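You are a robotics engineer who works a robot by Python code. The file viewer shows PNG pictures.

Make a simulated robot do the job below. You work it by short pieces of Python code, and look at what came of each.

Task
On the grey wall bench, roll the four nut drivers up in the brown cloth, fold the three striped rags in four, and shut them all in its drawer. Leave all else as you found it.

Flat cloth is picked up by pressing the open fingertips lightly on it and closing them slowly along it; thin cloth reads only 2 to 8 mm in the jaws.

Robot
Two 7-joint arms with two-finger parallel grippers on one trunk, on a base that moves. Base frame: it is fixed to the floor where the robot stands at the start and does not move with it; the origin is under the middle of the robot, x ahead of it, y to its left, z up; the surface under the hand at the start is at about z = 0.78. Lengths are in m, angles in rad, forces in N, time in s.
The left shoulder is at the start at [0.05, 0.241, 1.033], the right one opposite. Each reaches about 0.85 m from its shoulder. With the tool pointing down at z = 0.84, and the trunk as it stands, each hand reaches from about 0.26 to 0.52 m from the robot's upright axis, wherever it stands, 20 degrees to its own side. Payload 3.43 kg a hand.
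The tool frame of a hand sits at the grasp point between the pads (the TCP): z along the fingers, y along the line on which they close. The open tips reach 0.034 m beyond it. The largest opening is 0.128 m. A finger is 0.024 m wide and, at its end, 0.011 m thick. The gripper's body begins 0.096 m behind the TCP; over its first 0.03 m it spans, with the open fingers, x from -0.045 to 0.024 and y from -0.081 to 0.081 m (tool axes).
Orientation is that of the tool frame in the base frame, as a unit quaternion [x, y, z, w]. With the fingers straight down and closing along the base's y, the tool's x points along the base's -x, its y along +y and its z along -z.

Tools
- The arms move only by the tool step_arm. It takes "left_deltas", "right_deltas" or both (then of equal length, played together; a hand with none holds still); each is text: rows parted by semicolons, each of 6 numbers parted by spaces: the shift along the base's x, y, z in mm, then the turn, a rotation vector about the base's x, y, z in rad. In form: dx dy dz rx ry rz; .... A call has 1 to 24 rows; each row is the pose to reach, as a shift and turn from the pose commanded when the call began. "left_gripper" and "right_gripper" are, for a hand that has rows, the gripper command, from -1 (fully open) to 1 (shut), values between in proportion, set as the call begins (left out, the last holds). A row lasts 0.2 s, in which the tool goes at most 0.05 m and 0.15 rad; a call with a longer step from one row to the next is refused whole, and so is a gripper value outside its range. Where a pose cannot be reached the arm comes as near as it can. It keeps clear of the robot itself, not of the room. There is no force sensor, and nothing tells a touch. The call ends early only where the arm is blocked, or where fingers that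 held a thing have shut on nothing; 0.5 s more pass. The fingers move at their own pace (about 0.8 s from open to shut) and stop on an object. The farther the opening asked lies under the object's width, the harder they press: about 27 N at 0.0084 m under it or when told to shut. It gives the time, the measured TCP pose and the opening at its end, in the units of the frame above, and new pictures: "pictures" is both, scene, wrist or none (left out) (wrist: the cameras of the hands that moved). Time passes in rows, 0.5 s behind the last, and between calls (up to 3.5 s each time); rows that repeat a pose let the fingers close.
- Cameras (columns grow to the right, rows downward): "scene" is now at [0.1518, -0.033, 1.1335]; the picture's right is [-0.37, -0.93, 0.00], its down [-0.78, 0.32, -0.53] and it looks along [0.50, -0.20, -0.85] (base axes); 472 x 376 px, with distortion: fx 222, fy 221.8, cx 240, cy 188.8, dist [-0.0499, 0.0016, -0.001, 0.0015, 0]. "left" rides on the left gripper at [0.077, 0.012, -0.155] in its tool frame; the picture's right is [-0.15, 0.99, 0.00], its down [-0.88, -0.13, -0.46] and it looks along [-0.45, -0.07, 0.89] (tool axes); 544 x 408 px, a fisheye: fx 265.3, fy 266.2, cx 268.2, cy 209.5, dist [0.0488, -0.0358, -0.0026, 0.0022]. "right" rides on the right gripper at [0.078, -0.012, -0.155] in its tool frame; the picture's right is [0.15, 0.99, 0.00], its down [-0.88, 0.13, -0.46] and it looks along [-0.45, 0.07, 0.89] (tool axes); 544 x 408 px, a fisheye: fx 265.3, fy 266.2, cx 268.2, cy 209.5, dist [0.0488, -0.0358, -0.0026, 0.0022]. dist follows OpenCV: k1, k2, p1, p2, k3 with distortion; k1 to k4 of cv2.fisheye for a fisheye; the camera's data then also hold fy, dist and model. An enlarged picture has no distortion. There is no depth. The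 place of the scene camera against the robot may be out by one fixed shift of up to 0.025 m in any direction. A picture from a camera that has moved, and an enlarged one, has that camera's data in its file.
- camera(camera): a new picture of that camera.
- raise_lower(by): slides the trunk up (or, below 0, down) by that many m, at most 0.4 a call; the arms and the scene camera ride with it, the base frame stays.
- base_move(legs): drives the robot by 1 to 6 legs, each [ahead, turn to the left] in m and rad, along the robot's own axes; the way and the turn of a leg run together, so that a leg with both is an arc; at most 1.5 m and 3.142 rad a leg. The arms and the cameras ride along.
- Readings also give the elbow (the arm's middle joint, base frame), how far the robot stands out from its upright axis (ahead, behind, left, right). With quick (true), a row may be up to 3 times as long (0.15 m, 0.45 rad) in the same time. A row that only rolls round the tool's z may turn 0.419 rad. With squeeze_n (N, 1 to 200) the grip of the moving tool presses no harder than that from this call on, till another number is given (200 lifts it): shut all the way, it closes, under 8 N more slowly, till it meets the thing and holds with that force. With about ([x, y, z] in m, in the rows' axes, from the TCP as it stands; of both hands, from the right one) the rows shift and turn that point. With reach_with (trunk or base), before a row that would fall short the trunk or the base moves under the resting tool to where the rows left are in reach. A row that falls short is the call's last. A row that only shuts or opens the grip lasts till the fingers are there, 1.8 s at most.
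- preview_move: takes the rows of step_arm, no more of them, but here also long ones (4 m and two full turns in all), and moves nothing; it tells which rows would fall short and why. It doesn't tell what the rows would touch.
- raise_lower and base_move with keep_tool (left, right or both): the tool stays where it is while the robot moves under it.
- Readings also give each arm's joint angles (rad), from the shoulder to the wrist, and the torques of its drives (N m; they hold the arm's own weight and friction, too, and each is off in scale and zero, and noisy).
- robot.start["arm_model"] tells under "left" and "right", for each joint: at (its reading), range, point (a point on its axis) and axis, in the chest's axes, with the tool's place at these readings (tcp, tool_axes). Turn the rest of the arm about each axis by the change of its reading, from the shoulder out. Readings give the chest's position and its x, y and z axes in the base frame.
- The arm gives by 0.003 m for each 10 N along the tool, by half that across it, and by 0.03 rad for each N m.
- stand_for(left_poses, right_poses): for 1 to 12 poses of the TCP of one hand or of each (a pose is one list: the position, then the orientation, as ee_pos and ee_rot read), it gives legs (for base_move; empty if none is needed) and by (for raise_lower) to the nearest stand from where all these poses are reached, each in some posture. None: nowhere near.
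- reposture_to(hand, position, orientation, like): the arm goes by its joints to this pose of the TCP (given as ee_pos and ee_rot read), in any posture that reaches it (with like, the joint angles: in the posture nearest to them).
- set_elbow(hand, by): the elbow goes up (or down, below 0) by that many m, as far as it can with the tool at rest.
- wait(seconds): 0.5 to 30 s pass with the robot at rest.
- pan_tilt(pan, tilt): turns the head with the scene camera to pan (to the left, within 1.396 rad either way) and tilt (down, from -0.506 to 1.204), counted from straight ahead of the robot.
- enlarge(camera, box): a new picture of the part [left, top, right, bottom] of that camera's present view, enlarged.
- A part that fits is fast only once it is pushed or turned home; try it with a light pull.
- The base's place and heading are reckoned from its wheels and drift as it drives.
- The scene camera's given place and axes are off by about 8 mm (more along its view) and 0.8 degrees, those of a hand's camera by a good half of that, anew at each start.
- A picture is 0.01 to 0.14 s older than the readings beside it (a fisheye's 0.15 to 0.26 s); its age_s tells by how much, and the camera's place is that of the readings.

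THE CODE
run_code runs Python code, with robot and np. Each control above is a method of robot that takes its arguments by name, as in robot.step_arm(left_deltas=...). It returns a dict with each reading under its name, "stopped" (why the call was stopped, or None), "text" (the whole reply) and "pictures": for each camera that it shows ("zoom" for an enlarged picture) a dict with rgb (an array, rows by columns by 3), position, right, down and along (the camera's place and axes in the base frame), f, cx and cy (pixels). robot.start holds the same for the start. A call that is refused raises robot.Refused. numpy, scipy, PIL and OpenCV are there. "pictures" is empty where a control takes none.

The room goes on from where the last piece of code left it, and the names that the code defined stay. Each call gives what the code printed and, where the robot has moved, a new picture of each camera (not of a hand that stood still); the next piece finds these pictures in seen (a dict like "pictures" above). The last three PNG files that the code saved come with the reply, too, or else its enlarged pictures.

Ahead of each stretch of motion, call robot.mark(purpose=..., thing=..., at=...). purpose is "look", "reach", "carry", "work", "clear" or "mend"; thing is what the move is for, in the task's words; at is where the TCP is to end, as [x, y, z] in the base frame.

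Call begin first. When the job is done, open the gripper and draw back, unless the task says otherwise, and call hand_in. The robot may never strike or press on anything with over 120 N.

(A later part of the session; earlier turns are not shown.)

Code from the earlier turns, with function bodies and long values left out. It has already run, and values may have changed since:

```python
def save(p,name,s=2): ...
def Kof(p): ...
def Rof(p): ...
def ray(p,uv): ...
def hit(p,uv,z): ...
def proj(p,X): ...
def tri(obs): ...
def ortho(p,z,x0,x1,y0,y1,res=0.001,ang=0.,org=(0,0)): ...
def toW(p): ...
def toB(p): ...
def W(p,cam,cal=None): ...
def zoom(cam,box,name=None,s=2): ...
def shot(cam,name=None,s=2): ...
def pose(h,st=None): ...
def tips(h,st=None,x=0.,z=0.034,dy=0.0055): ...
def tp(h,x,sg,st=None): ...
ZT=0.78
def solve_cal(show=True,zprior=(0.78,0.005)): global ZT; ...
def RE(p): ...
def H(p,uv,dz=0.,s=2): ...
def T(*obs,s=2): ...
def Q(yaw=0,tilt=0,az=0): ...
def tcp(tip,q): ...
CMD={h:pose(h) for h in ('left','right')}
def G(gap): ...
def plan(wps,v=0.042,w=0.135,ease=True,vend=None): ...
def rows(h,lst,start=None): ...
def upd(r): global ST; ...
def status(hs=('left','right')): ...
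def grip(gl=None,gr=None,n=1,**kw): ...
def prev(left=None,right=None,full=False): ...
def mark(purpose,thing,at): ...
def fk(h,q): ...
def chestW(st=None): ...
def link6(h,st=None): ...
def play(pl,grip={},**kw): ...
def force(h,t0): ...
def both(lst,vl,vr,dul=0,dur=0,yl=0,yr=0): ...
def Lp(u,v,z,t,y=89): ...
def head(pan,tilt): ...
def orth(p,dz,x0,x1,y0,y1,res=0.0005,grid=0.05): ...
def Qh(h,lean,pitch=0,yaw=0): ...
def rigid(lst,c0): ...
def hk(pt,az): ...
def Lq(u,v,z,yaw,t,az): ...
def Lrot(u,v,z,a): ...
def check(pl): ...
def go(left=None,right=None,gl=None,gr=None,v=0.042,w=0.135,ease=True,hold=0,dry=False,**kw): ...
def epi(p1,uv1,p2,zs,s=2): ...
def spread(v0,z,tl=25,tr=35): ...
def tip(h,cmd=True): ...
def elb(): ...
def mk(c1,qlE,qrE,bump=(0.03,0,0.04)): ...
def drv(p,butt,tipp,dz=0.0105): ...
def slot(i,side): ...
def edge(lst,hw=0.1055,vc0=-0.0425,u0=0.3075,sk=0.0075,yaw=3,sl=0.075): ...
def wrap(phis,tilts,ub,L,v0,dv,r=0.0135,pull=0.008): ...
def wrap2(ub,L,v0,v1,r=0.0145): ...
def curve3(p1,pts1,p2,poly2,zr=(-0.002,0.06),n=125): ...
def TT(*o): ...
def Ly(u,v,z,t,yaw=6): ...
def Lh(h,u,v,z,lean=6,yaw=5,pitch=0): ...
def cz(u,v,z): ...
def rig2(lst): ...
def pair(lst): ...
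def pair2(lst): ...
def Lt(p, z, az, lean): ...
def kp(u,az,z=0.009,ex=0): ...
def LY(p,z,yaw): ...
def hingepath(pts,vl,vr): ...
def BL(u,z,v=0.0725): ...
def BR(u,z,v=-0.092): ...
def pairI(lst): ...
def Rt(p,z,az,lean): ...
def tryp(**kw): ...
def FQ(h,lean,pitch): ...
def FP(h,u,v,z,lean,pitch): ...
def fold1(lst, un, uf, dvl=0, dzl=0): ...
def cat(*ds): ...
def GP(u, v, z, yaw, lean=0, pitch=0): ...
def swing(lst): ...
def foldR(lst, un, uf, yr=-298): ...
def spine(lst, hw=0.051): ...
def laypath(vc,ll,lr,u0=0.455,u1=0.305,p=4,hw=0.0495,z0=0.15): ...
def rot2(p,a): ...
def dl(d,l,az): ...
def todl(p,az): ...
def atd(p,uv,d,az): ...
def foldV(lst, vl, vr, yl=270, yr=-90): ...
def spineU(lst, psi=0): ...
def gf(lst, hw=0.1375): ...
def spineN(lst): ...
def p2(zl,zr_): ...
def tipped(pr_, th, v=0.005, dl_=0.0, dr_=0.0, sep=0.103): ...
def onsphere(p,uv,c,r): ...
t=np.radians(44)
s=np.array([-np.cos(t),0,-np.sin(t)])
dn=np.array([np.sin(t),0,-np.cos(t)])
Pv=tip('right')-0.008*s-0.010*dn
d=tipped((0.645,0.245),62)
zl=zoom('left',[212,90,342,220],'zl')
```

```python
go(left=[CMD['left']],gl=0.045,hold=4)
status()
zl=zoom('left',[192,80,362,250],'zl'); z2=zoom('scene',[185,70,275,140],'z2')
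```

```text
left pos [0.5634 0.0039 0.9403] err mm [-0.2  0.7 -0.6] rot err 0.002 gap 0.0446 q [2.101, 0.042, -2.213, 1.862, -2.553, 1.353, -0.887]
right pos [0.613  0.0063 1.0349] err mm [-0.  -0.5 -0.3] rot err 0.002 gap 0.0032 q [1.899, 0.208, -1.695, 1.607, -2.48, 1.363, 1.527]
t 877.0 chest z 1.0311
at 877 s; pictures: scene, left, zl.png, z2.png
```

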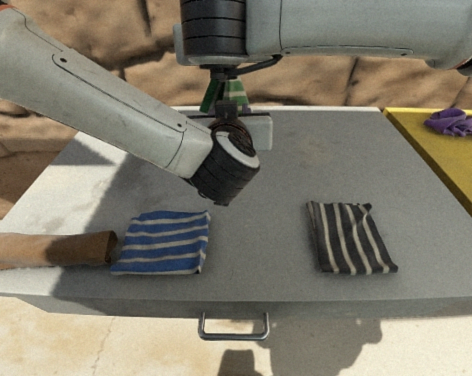

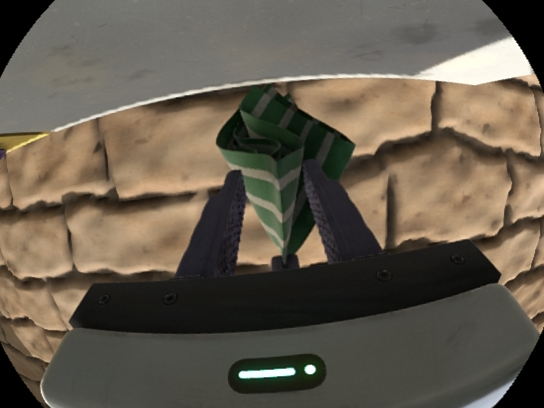

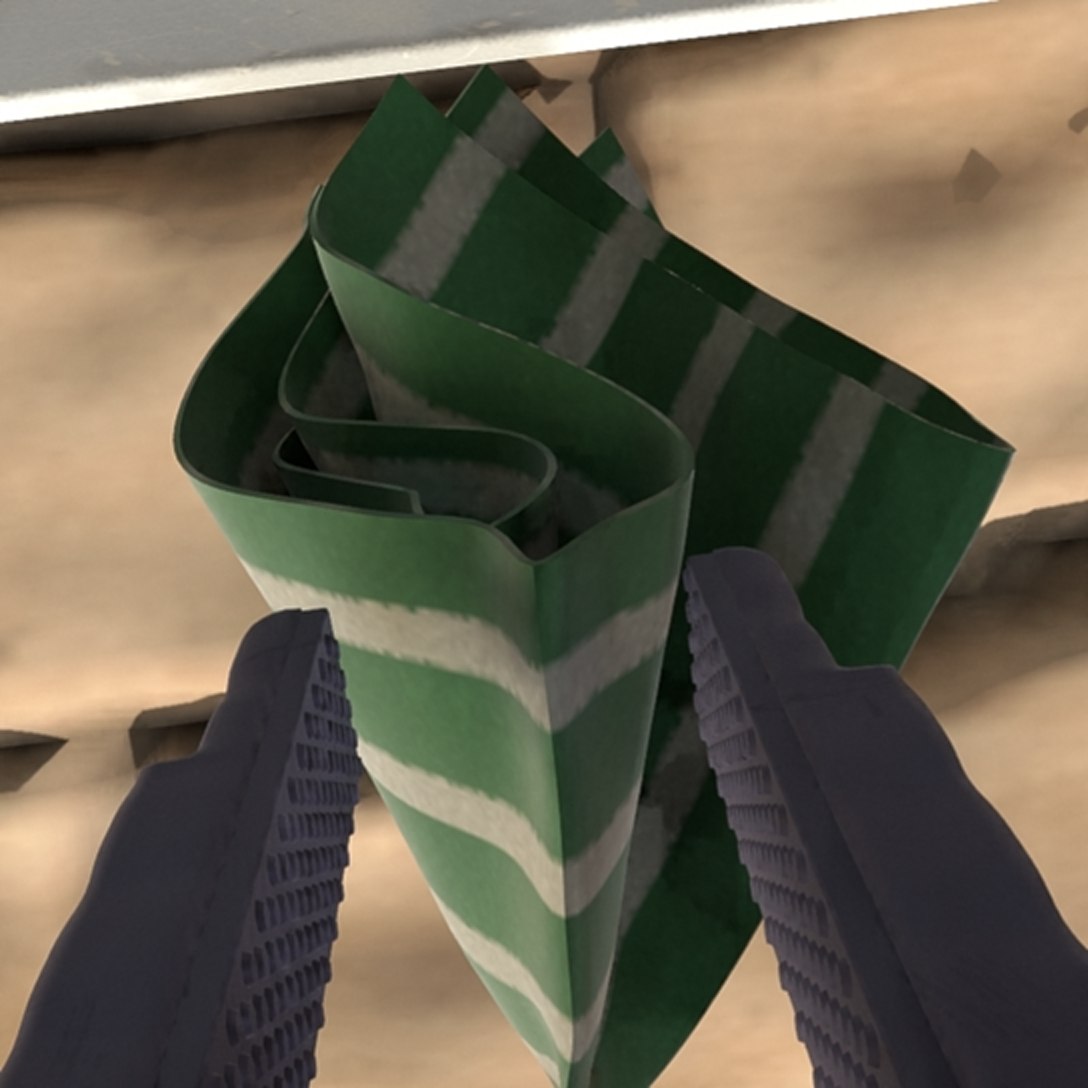

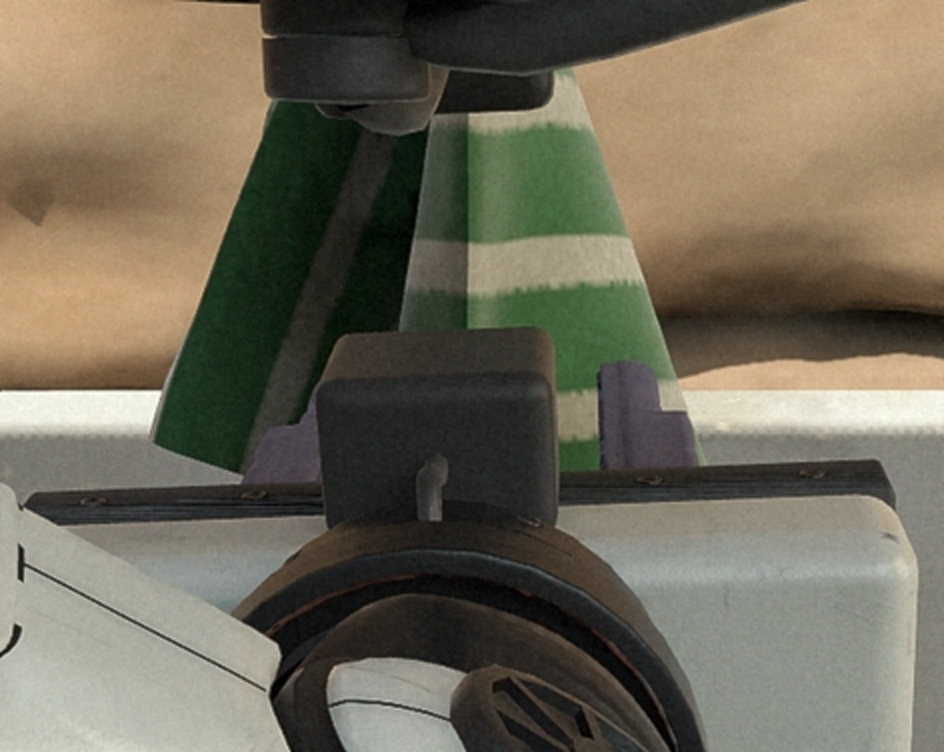

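```python
print(TT((zl,(1013,450)),(z2,(152,441))))
print(TT((zl,(870,392)),(z2,(243,470))))
zr=zoom('right',[175,165,295,285],'zr')
print(tip('right')-[0,0,ZT])
```

```text
(array([0.6278, 0.079 , 0.1346]), array([0.6, 0.6]))
(array([0.6348, 0.0606, 0.124 ]), array([0.8, 0.8]))
[0.645  0.0068 0.245 ]
at 877 s; pictures: zr.png
```

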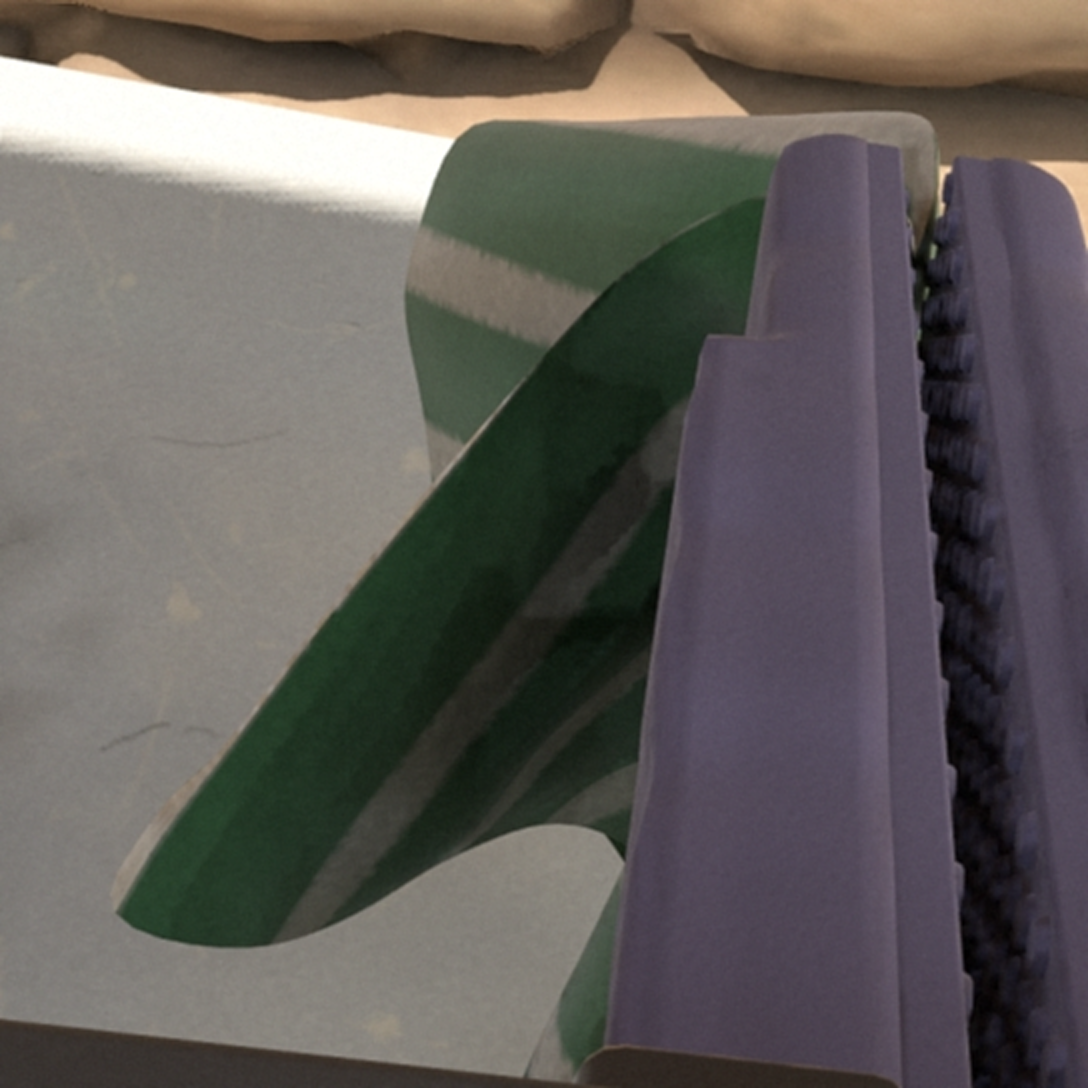

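```python
d=dict(left=[GP(0.535,0.035,0.16,12,4,72),GP(0.47,0.10,0.15,70,25,55),Lt((0.455,0.09),0.158,-39,78)],
       right=[GP(0.635,0.005,0.247,-176,0,70),Rt((0.60,0.0),0.255,15,70),Rt((0.55,0.0),0.26,30,70)])
print(tryp(**d,v=0.03,w=0.13))
```

```text
OK
at 877 s; pictures: scene
```

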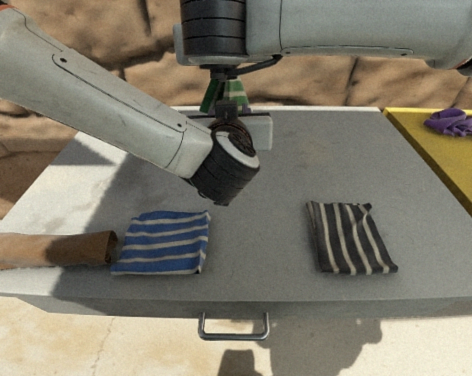

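```python
mark('mend','green striped rag',(0.43,0.11,ZT+0.165))
go(**d,gl=0.032,v=0.028,w=0.13)
status(); elb()
ps=shot('scene','s'); pl=shot('left','l')
```

```text
left pos [0.4287 0.1118 0.9438] err mm [-0.4  0.8  0.2] rot err 0.003 gap 0.0317 q [1.047, 1.243, -1.189, 2.494, -2.854, 0.595, 1.136]
right pos [ 0.5228 -0.0169  1.0492] err mm [ 0.5 -0.9 -1. ] rot err 0.005 gap 0.0032 q [1.93, 0.684, -1.632, 2.084, -2.372, 0.925, 1.285]
t 883.2 chest z 1.0319
elbows [0.1257 0.5304 0.98  ] [ 0.2582 -0.4192  1.12  ]
at 884 s; pictures: scene, right, left, s.png, l.png
```

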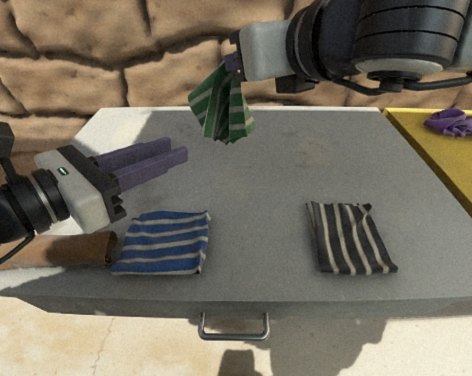

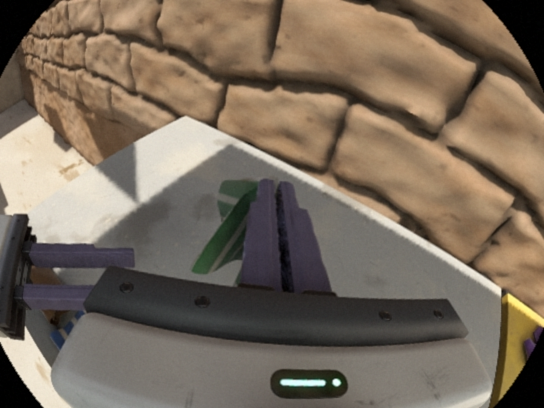

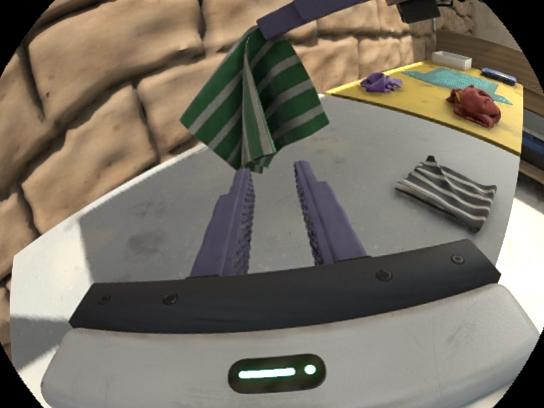

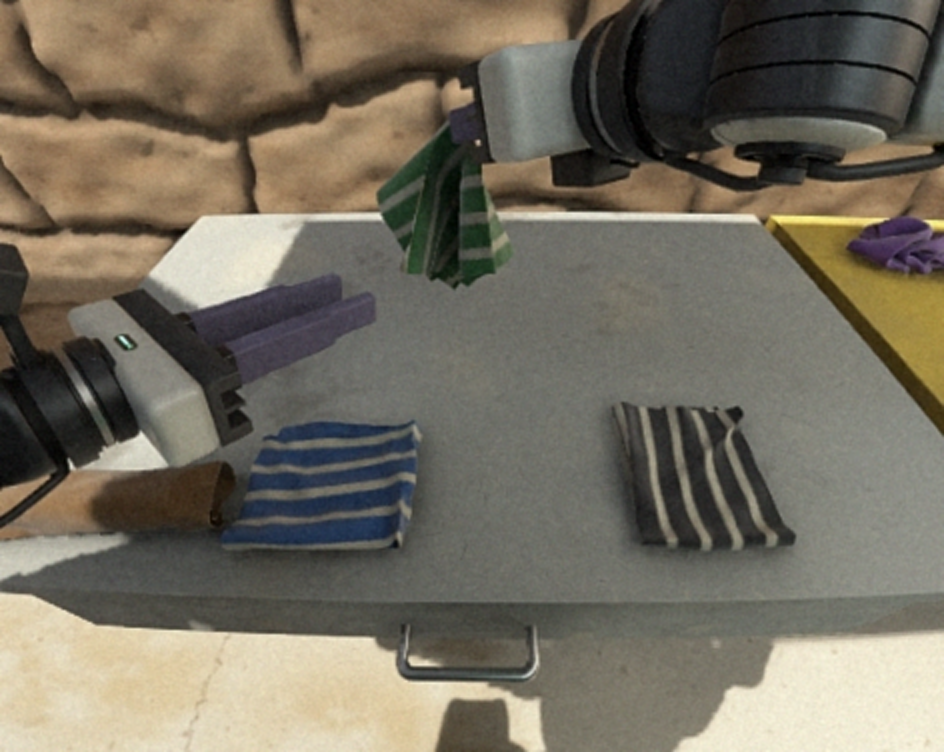

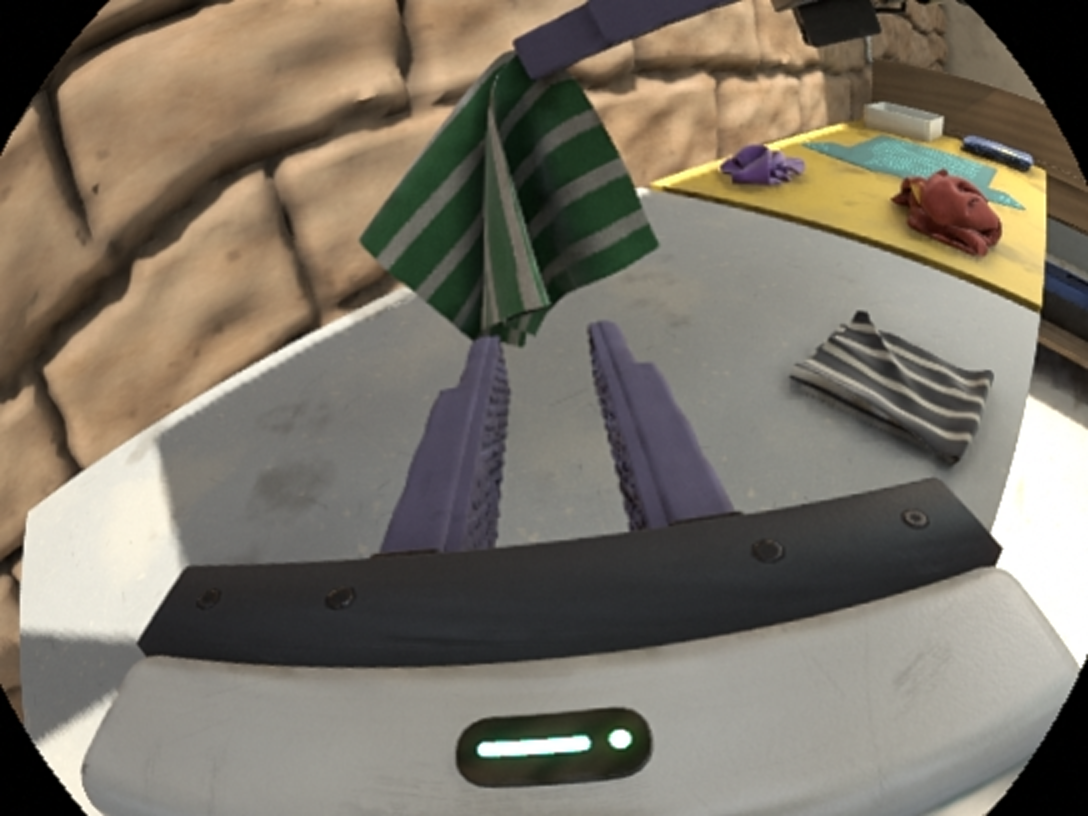

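```python
status()
pl=shot('left','pl'); ps=shot('scene','ps'); pr=shot('right','pr')
```

```text
left pos [0.4287 0.1118 0.9438] err mm [-0.4  0.8  0.2] rot err 0.003 gap 0.0317 q [1.047, 1.243, -1.189, 2.494, -2.854, 0.595, 1.136]
right pos [ 0.5228 -0.0169  1.0492] err mm [ 0.5 -0.9 -1. ] rot err 0.005 gap 0.0032 q [1.93, 0.684, -1.632, 2.084, -2.372, 0.925, 1.285]
t 883.2 chest z 1.0319
at 884 s; pictures: pl.png, ps.png, pr.png
```

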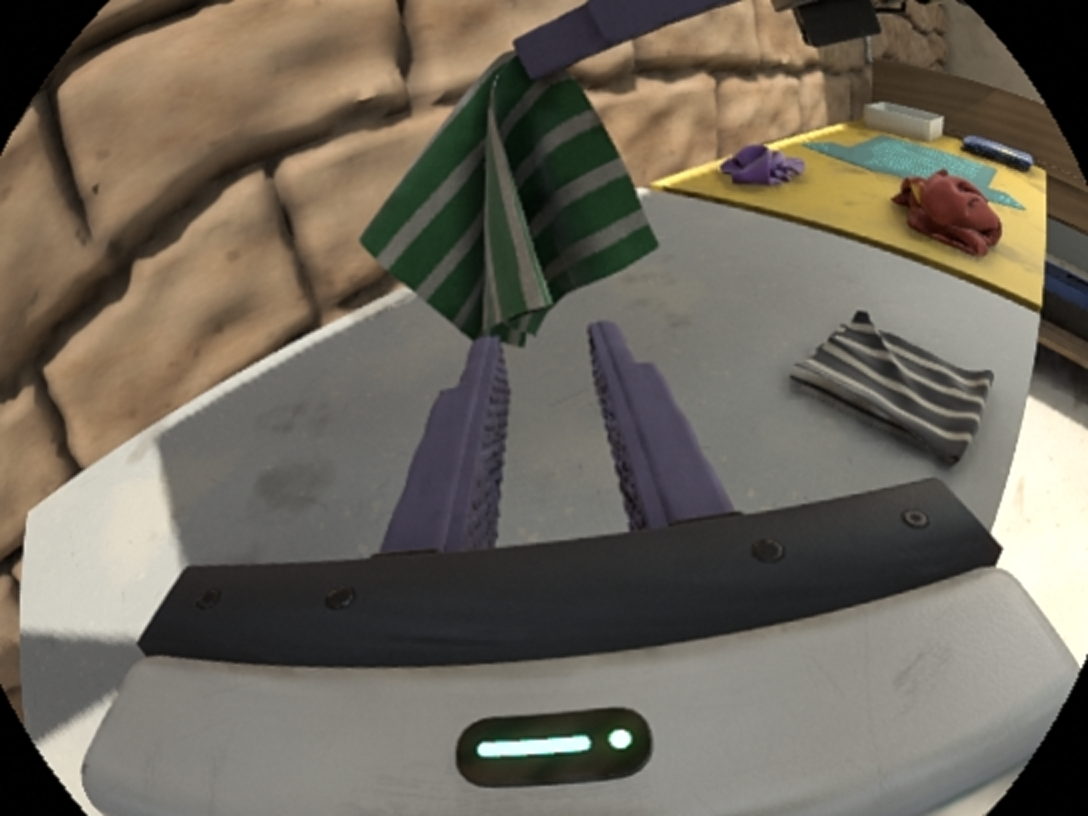

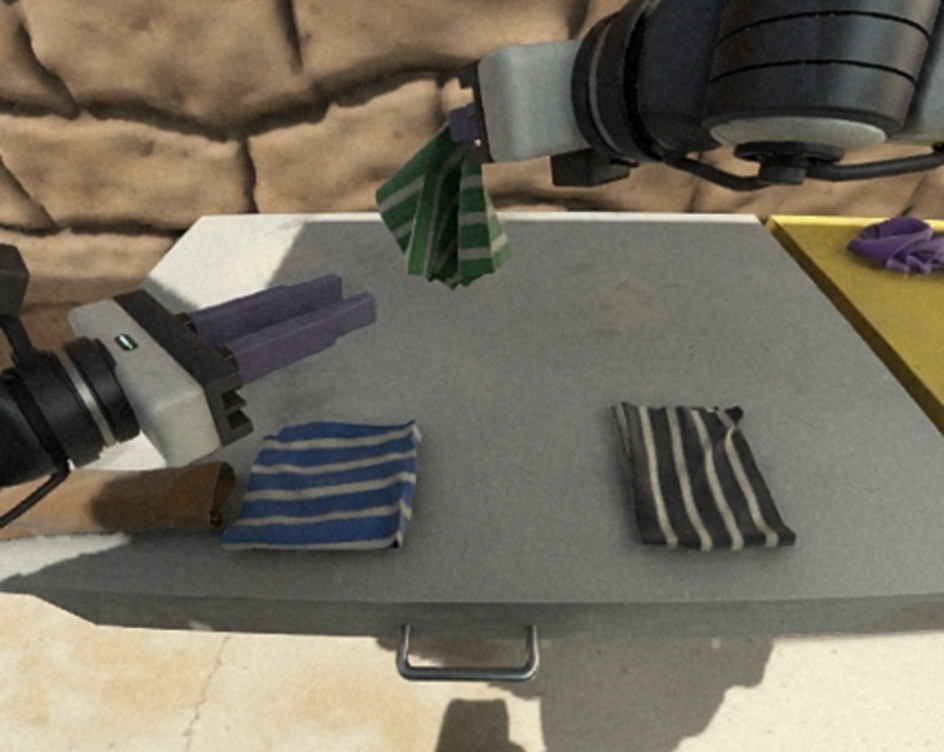

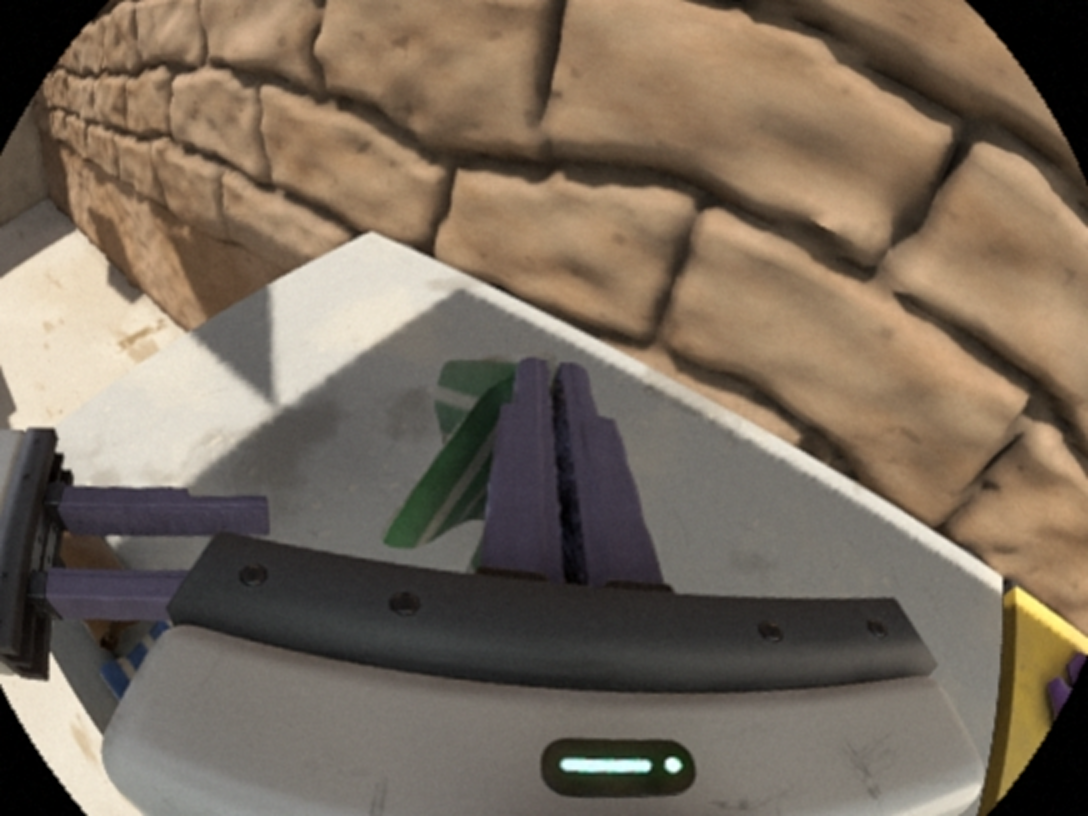

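```python
zl=zoom('left',[170,10,350,190],'zl'); zs=zoom('scene',[175,50,275,150],'zs'); zr=zoom('right',[170,160,290,280],'zr')
```

```text
at 884 s; pictures: zl.png, zs.png, zr.png
```

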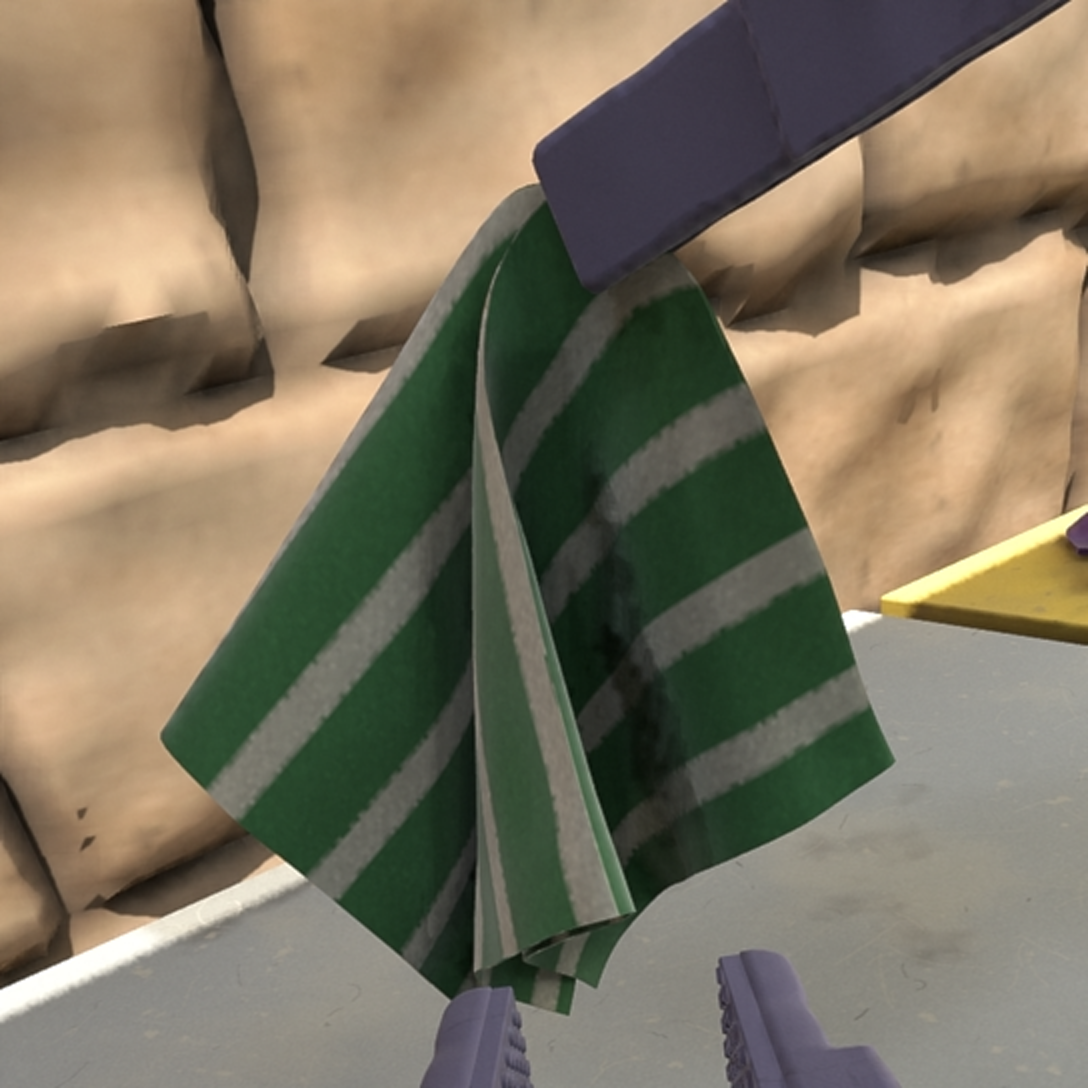

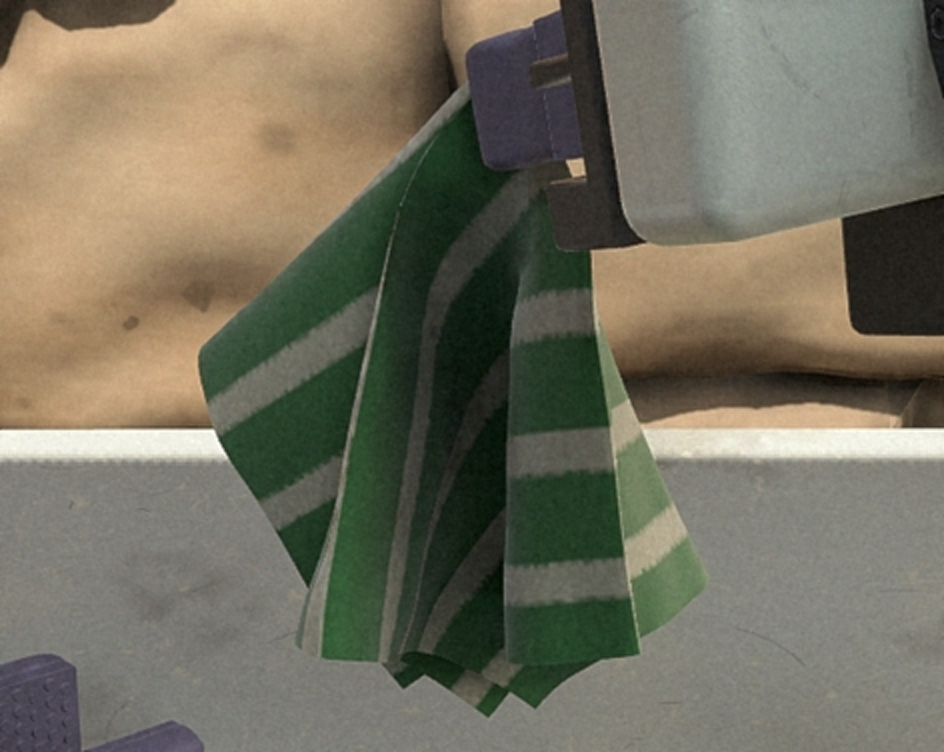

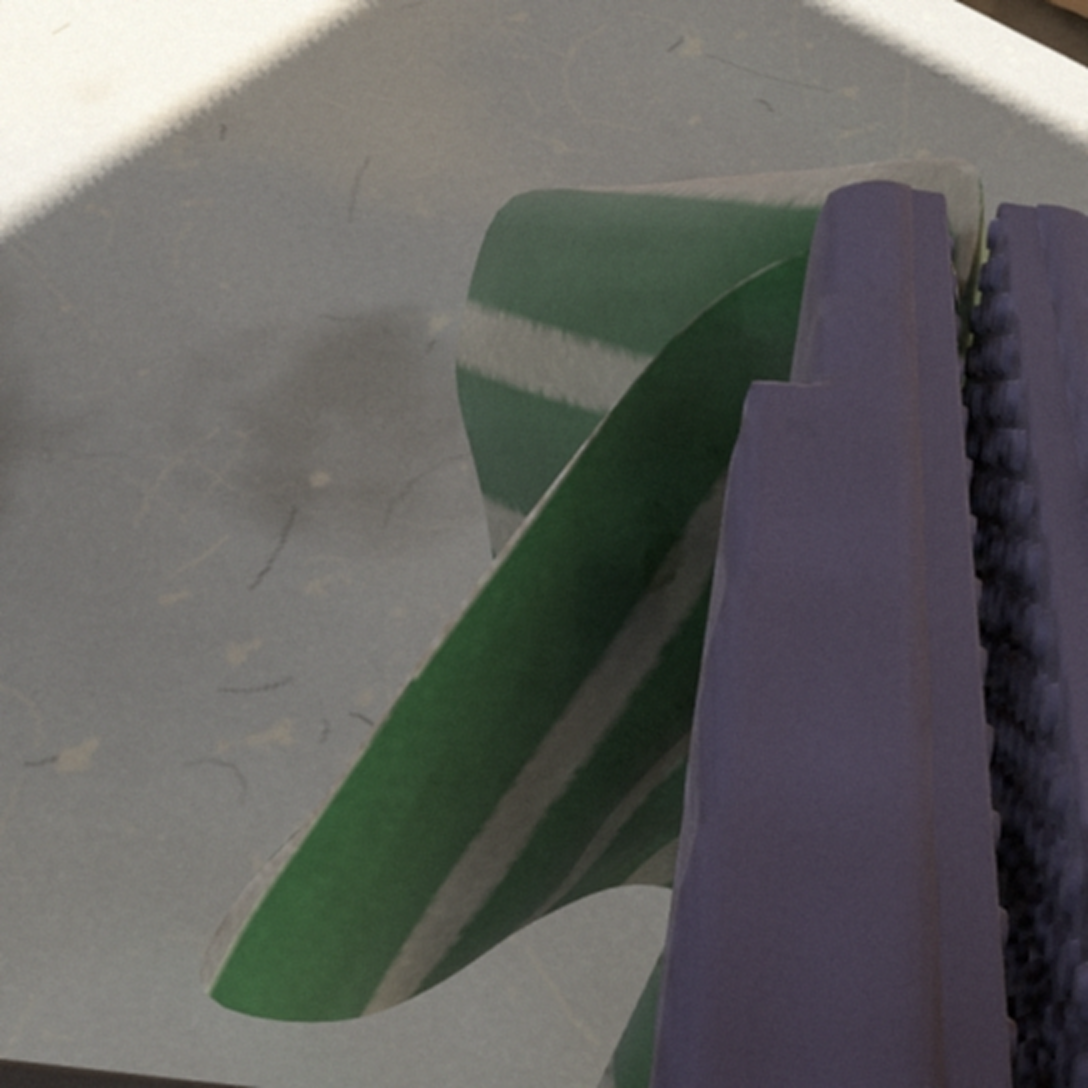

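```python
print('fold end',TT((zl,(615,918)),(zs,(305,652)),(zr,(205,985))))
print('fold end l/r',TT((zl,(615,918)),(zr,(205,985))))
print('fold end l/s',TT((zl,(615,918)),(zs,(305,652))))
print('stripe4 end?',TT((zl,(515,955)),(zs,(388,660)),(zr,(370,1012))))
print('other',TT((zl,(162,738)),(zs,(199,358)),(zr,(510,198))))
print('right pleat',TT((zl,(892,765)),(zs,(638,652))),TT((zl,(892,765)),(zs,(708,585))))
print(tip('left')-[0,0,ZT],tip('right')-[0,0,ZT])
zl2=zoom('left',[235,130,295,180],'zl2')
```

```text
fold end (array([0.5027, 0.0553, 0.1475]), array([1.4, 1.5, 1.2]))
fold end l/r (array([0.5031, 0.0543, 0.1469]), array([0.9, 0.9]))
fold end l/s (array([0.4997, 0.0562, 0.1491]), array([0.7, 0.7]))
stripe4 end? (array([0.5326, 0.0481, 0.1238]), array([11.3,  7.8,  9.6]))
other (array([0.6103, 0.0954, 0.178 ]), array([1.1, 2. , 1.2]))
right pleat (array([ 0.4959, -0.0269,  0.1514]), array([0.3, 0.3])) (array([ 0.5141, -0.0447,  0.1494]), array([8.6, 8.6]))
[0.455 0.09  0.158] [0.55 0.   0.26]
at 884 s; pictures: zl2.png
```

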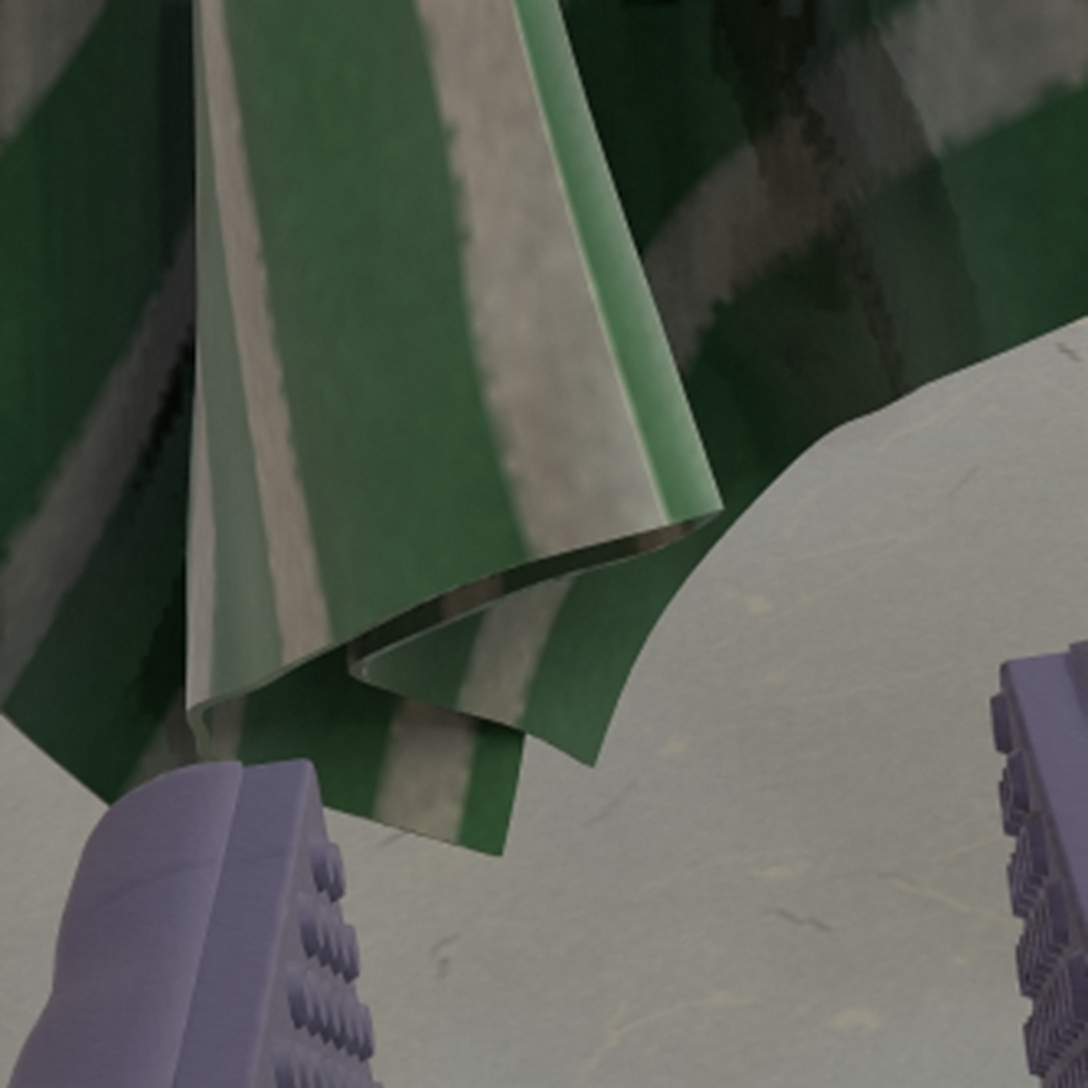

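```python
E=np.array([0.5025,0.055,0.1475])
def onray(p,uv,C,d):
    o=np.array(p['position'])-[0,0,ZT]; a=H(p,uv,0.0)[0]-[0,0,ZT]; r=(a-o)/np.linalg.norm(a-o)
    t0=(C-o)@r; m=np.linalg.norm(o+t0*r-C)
    s=np.sqrt(max(d*d-m*m,0)); return np.round([o+(t0-s)*r,o+(t0+s)*r],4),round(m,4)
print('tip ray',onray(zl2,(720,512),E,0))
print('stripe5 centre',onray(zl2,(600,540),E,0.008))
print('stripe6 outer',onray(zl2,(305,658),E,0.038))
print('stripe7 outer',onray(zl2,(192,705),E,0.066))
print('stripe4 inner',onray(zl2,(470,612),E,0.022))
print('inner bend',onray(zl2,(352,665),E,0.04))
print('zr stripe4',onray(zr,(370,1012),E,0.025))
print('zs stripe4',onray(zs,(388,660),E,0.025))
print(TT((zs,(388,660)),(zr,(370,1012))))
print(todl(E,-39))
```

```text
tip ray (array([[0.4993, 0.051 , 0.1475],
       [0.4993, 0.051 , 0.1475]]), np.float64(0.0051))
stripe5 centre (array([[0.4984, 0.0612, 0.1505],
       [0.5092, 0.0532, 0.1435]]), np.float64(0.0026))
stripe6 outer (array([[0.4894, 0.0889, 0.1587],
       [0.5355, 0.0605, 0.1295]]), np.float64(0.0223))
stripe7 outer (array([[0.4703, 0.1074, 0.1715],
       [0.56  , 0.0562, 0.1151]]), np.float64(0.0299))
stripe4 inner (array([[0.494 , 0.0745, 0.1533],
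       [0.5211, 0.056 , 0.1357]]), np.float64(0.0118))
inner bend (array([[0.485 , 0.0888, 0.1597],
       [0.5365, 0.0562, 0.1265]]), np.float64(0.0198))
zr stripe4 (array([[0.5086, 0.0329, 0.1575],
       [0.5185, 0.0422, 0.1331]]), np.float64(0.0207))
zs stripe4 (array([[0.49  , 0.0343, 0.1538],
       [0.517 , 0.0381, 0.1361]]), np.float64(0.019))
(array([0.5164, 0.0392, 0.1372]), array([1.3, 1.3]))
[0.3559 0.359  0.1475]
at 884 s; pictures: none, as the robot has not moved
```

```python
w=[Lt((0.485,0.066),0.154,-28,78),Lt((0.5215,0.049),0.151,-24,78)]
print(tryp(left=w,v=0.025))
for p in [Lq(0.55,0.12,0.42,35,45,35),Lq(0.56,0.10,0.42,35,45,35),Lq(0.56,0.10,0.42,45,45,45),Lq(0.58,0.05,0.42,25,45,25)]:
    print(tryp(left=w+[Lt((0.53,0.14),0.24,-70,30),LY((0.54,0.14),0.30,80),p]))
mark('mend','green striped rag',w[-1][0])
go(left=w,gl=0.05,v=[0.03,0.02])
status(['left'])
zl=zoom('left',[170,60,350,240],'zl'); zr=zoom('right',[130,180,290,340],'zr')
```

```text
left hand would fall short: row 3, 4, 5 (row 3: joint 5 at its end (1 is at the shoulder); short by 0.008 m and 0.017 rad; another posture of the arm reaches the last pose; with reach_with the robot looks for a place from which th
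left hand would fall short: row 2, 3, 16, 17, 18 (row 2: joint 5 at its end (1 is at the shoulder); short by 0.004 m and 0.017 rad; another posture of the arm reaches the last pose; with reach_with the robot looks for a place from
left hand would fall short: row 2, 3, 16, 17, 18 (row 2: joint 5 at its end (1 is at the shoulder); short by 0.004 m and 0.017 rad; another posture of the arm reaches the last pose; with reach_with the robot looks for a place from
left hand would fall short: row 2, 3, 16, 17, 18, 19, 20, 21, 22, 23, 24 (row 2: joint 5 at its end (1 is at the shoulder); short by 0.004 m and 0.017 rad; the last pose is in reach with the trunk moved by 0.1 m; with reach_with t
left hand would fall short: row 2, 3, 15, 16, 17, 18, 19 (row 2: joint 5 at its end (1 is at the shoulder); short by 0.004 m and 0.017 rad; another posture of the arm reaches the last pose; with reach_with the robot looks for a pl
left hand would fall short: row 3, 4, 5 (row 3: joint 5 at its end (1 is at the shoulder); short by 0.012 m and 0.035 rad; another posture of the arm reaches the last pose; with reach_with the robot looks for a place from which the rows are in reach)
Traceback (most recent call last):
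  File "code358", line 6, in <module>
    go(left=w,gl=0.05,v=[0.03,0.02])
    ~~^^^^^^^^^^^^^^^^^^^^^^^^^^^^^^
  File "code77", line 12, in go
    if 'every row is in reach' not in t: print(t);raise RuntimeError('not in reach, nothing moved')
                                                  ^^^^^^^^^^^^^^^^^^^^^^^^^^^^^^^^^^^^^^^^^^^^^^^^^
RuntimeError: not in reach, nothing moved
at 884 s; pictures: scene
```

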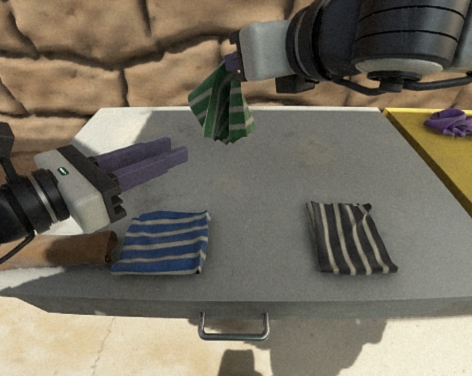

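```python
for az,tl in [(-24,70),(-24,62),(-30,70),(-30,62),(-35,72),(-39,78),(-30,55)]:
    w=[Lt((0.485,0.068),0.160,(az-39)/2,(tl+78)/2-2),Lt((0.5215,0.048),0.149,az,tl)]
    print(az,tl,tryp(left=w,v=0.025)[:110])
print([ (j['range']) for j in robot.start['arm_model']['left']['joints']] if 'joints' in robot.start['arm_model']['left'] else robot.start['arm_model']['left'])
print(elb())
```

```text
-24 70 OK
-24 62 OK
-30 70 OK
-30 62 OK
-35 72 OK
-39 78 OK
-30 55 OK
{'at': [1.77762, 0.7018, -1.60972, 1.65981, -1.40604, 1.65056, -2.17712], 'range': [[-1.15192, 2.96706], [-0.40143, 2.56563], [-2.56563, 2.56563], [0.03491, 2.51327], [-2.86234, 2.86234], [-2.00713, 2.00713], [-3.00197, 3.00197]], 'point': [[0.05, 0.1767, 0.0], [0.05, 0.2411, 0.0], [0.1195, 0.3012, 0.0146], [0.2945, 0.426, 0.0505], [0.3653, 0.3591, 0.0615], [0.4816, 0.1923, 0.0778], [0.4817, 0.1923, 0.0228]], 'axis': [[0.0, -1.0, 0.0], [-0.2053, 0.0, 0.9787], [-0.7474, -0.6456, -0.1568], [0.1806, 0.0297, -0.9831], [-0.5704, 0.8174, -0.0801], [0.82, 0.5723, 0.001], [-0.0011, -0.0002, 1.0]], 'slides': [False, False, False, False, False, False, False], 'tcp': [0.4819, 0.1924, -0.1582], 'tool_axes': [[-1.0, -0.0031, -0.0011], [-0.0031, 1.0, 0.0002], [0.0011, 0.0002, -1.0]]}
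elbows [0.1257 0.5304 0.98  ] [ 0.2582 -0.4192  1.12  ]
None
at 884 s; pictures: scene
```

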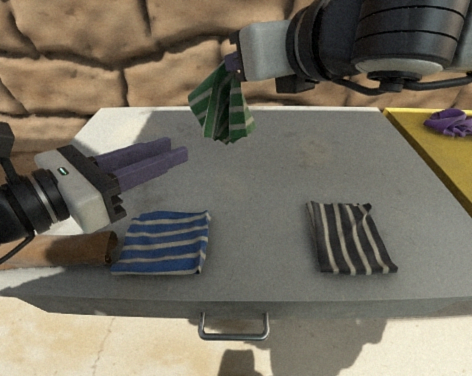

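```python
w=[Lt((0.487,0.068),0.166,-30,67),Lt((0.523,0.048),0.150,-24,62)]
mark('mend','green striped rag',w[-1][0])
go(left=w,gl=0.05,v=[0.03,0.02])
status(['left'])
zl=zoom('left',[170,60,350,240],'zl'); zr=zoom('right',[130,180,290,340],'zr')
```

```text
left pos [0.4962 0.0609 0.9444] err mm [ 0.7  0.7 -0.1] rot err 0.005 gap 0.0497 q [1.358, 0.728, -1.257, 2.241, -2.539, 1.255, 1.11]
t 885.6 chest z 1.0317
at 886 s; pictures: scene, left, zl.png, zr.png
```

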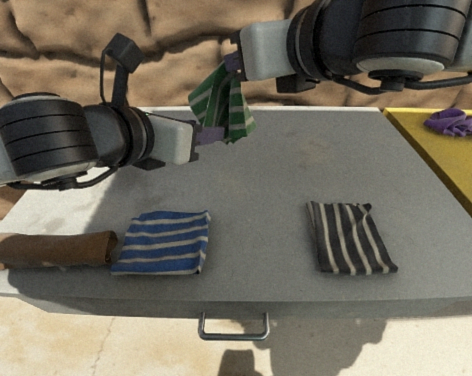

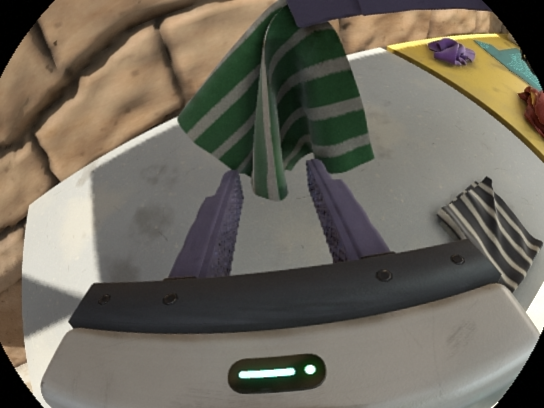

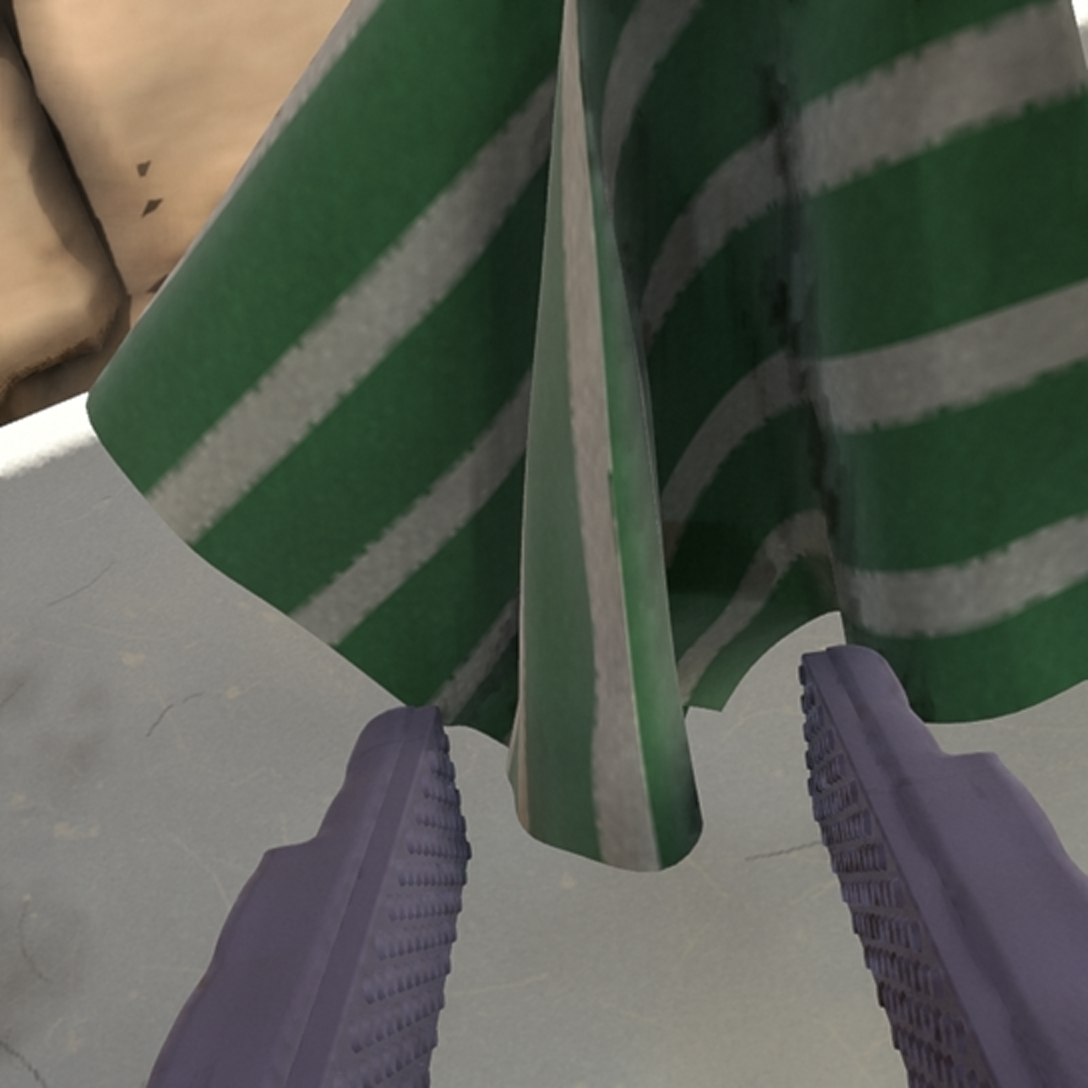

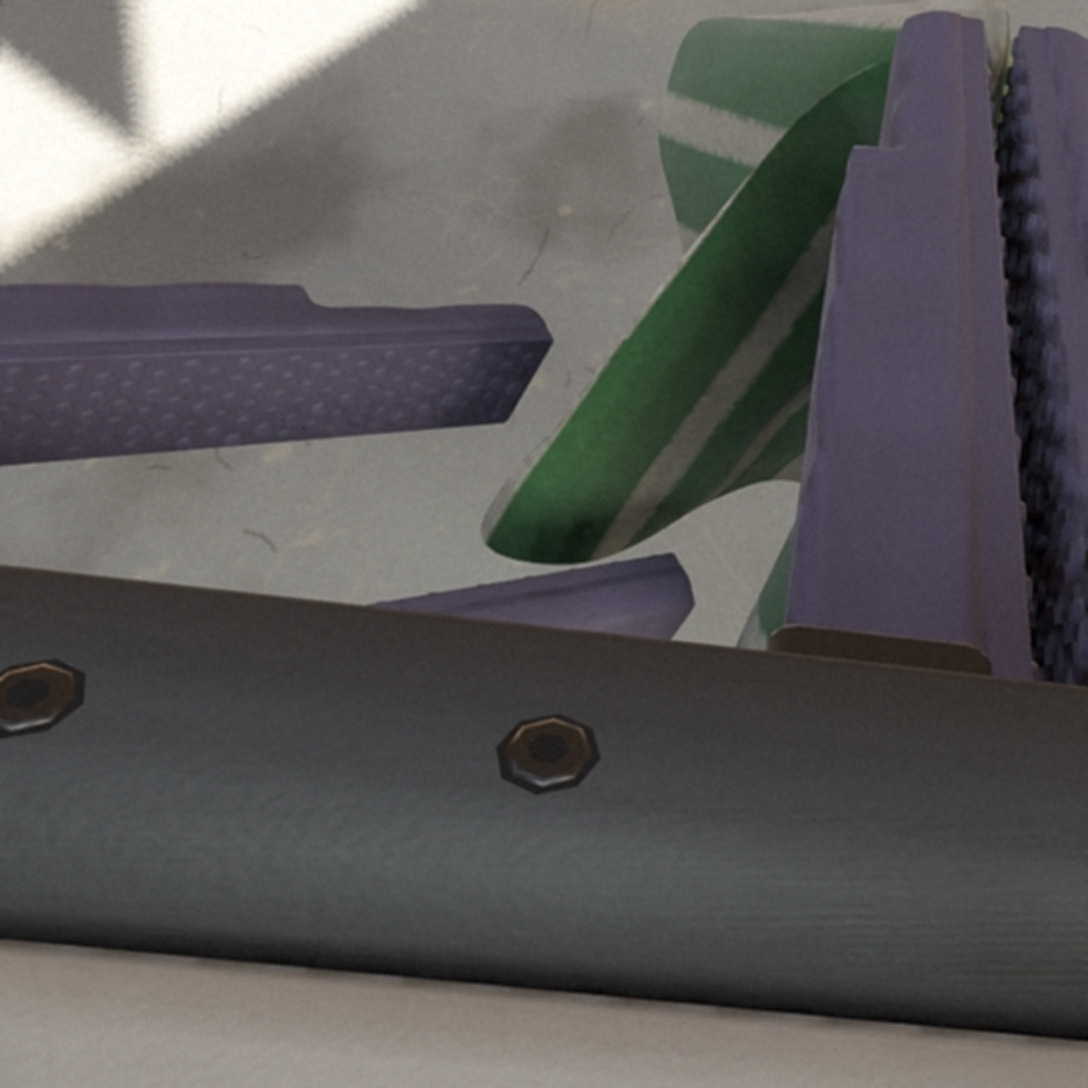

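```python
grip(gl=0,n=7,squeeze_n=12); grip(gl=0,n=2,squeeze_n=200)
status()
zl=zoom('left',[170,60,350,240],'zl'); zr=zoom('right',[130,180,290,340],'zr'); ps=shot('scene','ps')
```

```text
left pos [0.4951 0.0608 0.9445] err mm [-0.5  0.6 -0. ] rot err 0.004 gap 0.0029 q [1.356, 0.73, -1.255, 2.244, -2.539, 1.255, 1.11]
right pos [ 0.5227 -0.0167  1.0496] err mm [ 0.4 -0.7 -0.6] rot err 0.006 gap 0.0032 q [1.93, 0.686, -1.632, 2.082, -2.367, 0.916, 1.278]
t 890.5 chest z 1.0317
at 891 s; pictures: scene, left, zl.png, zr.png, ps.png
```

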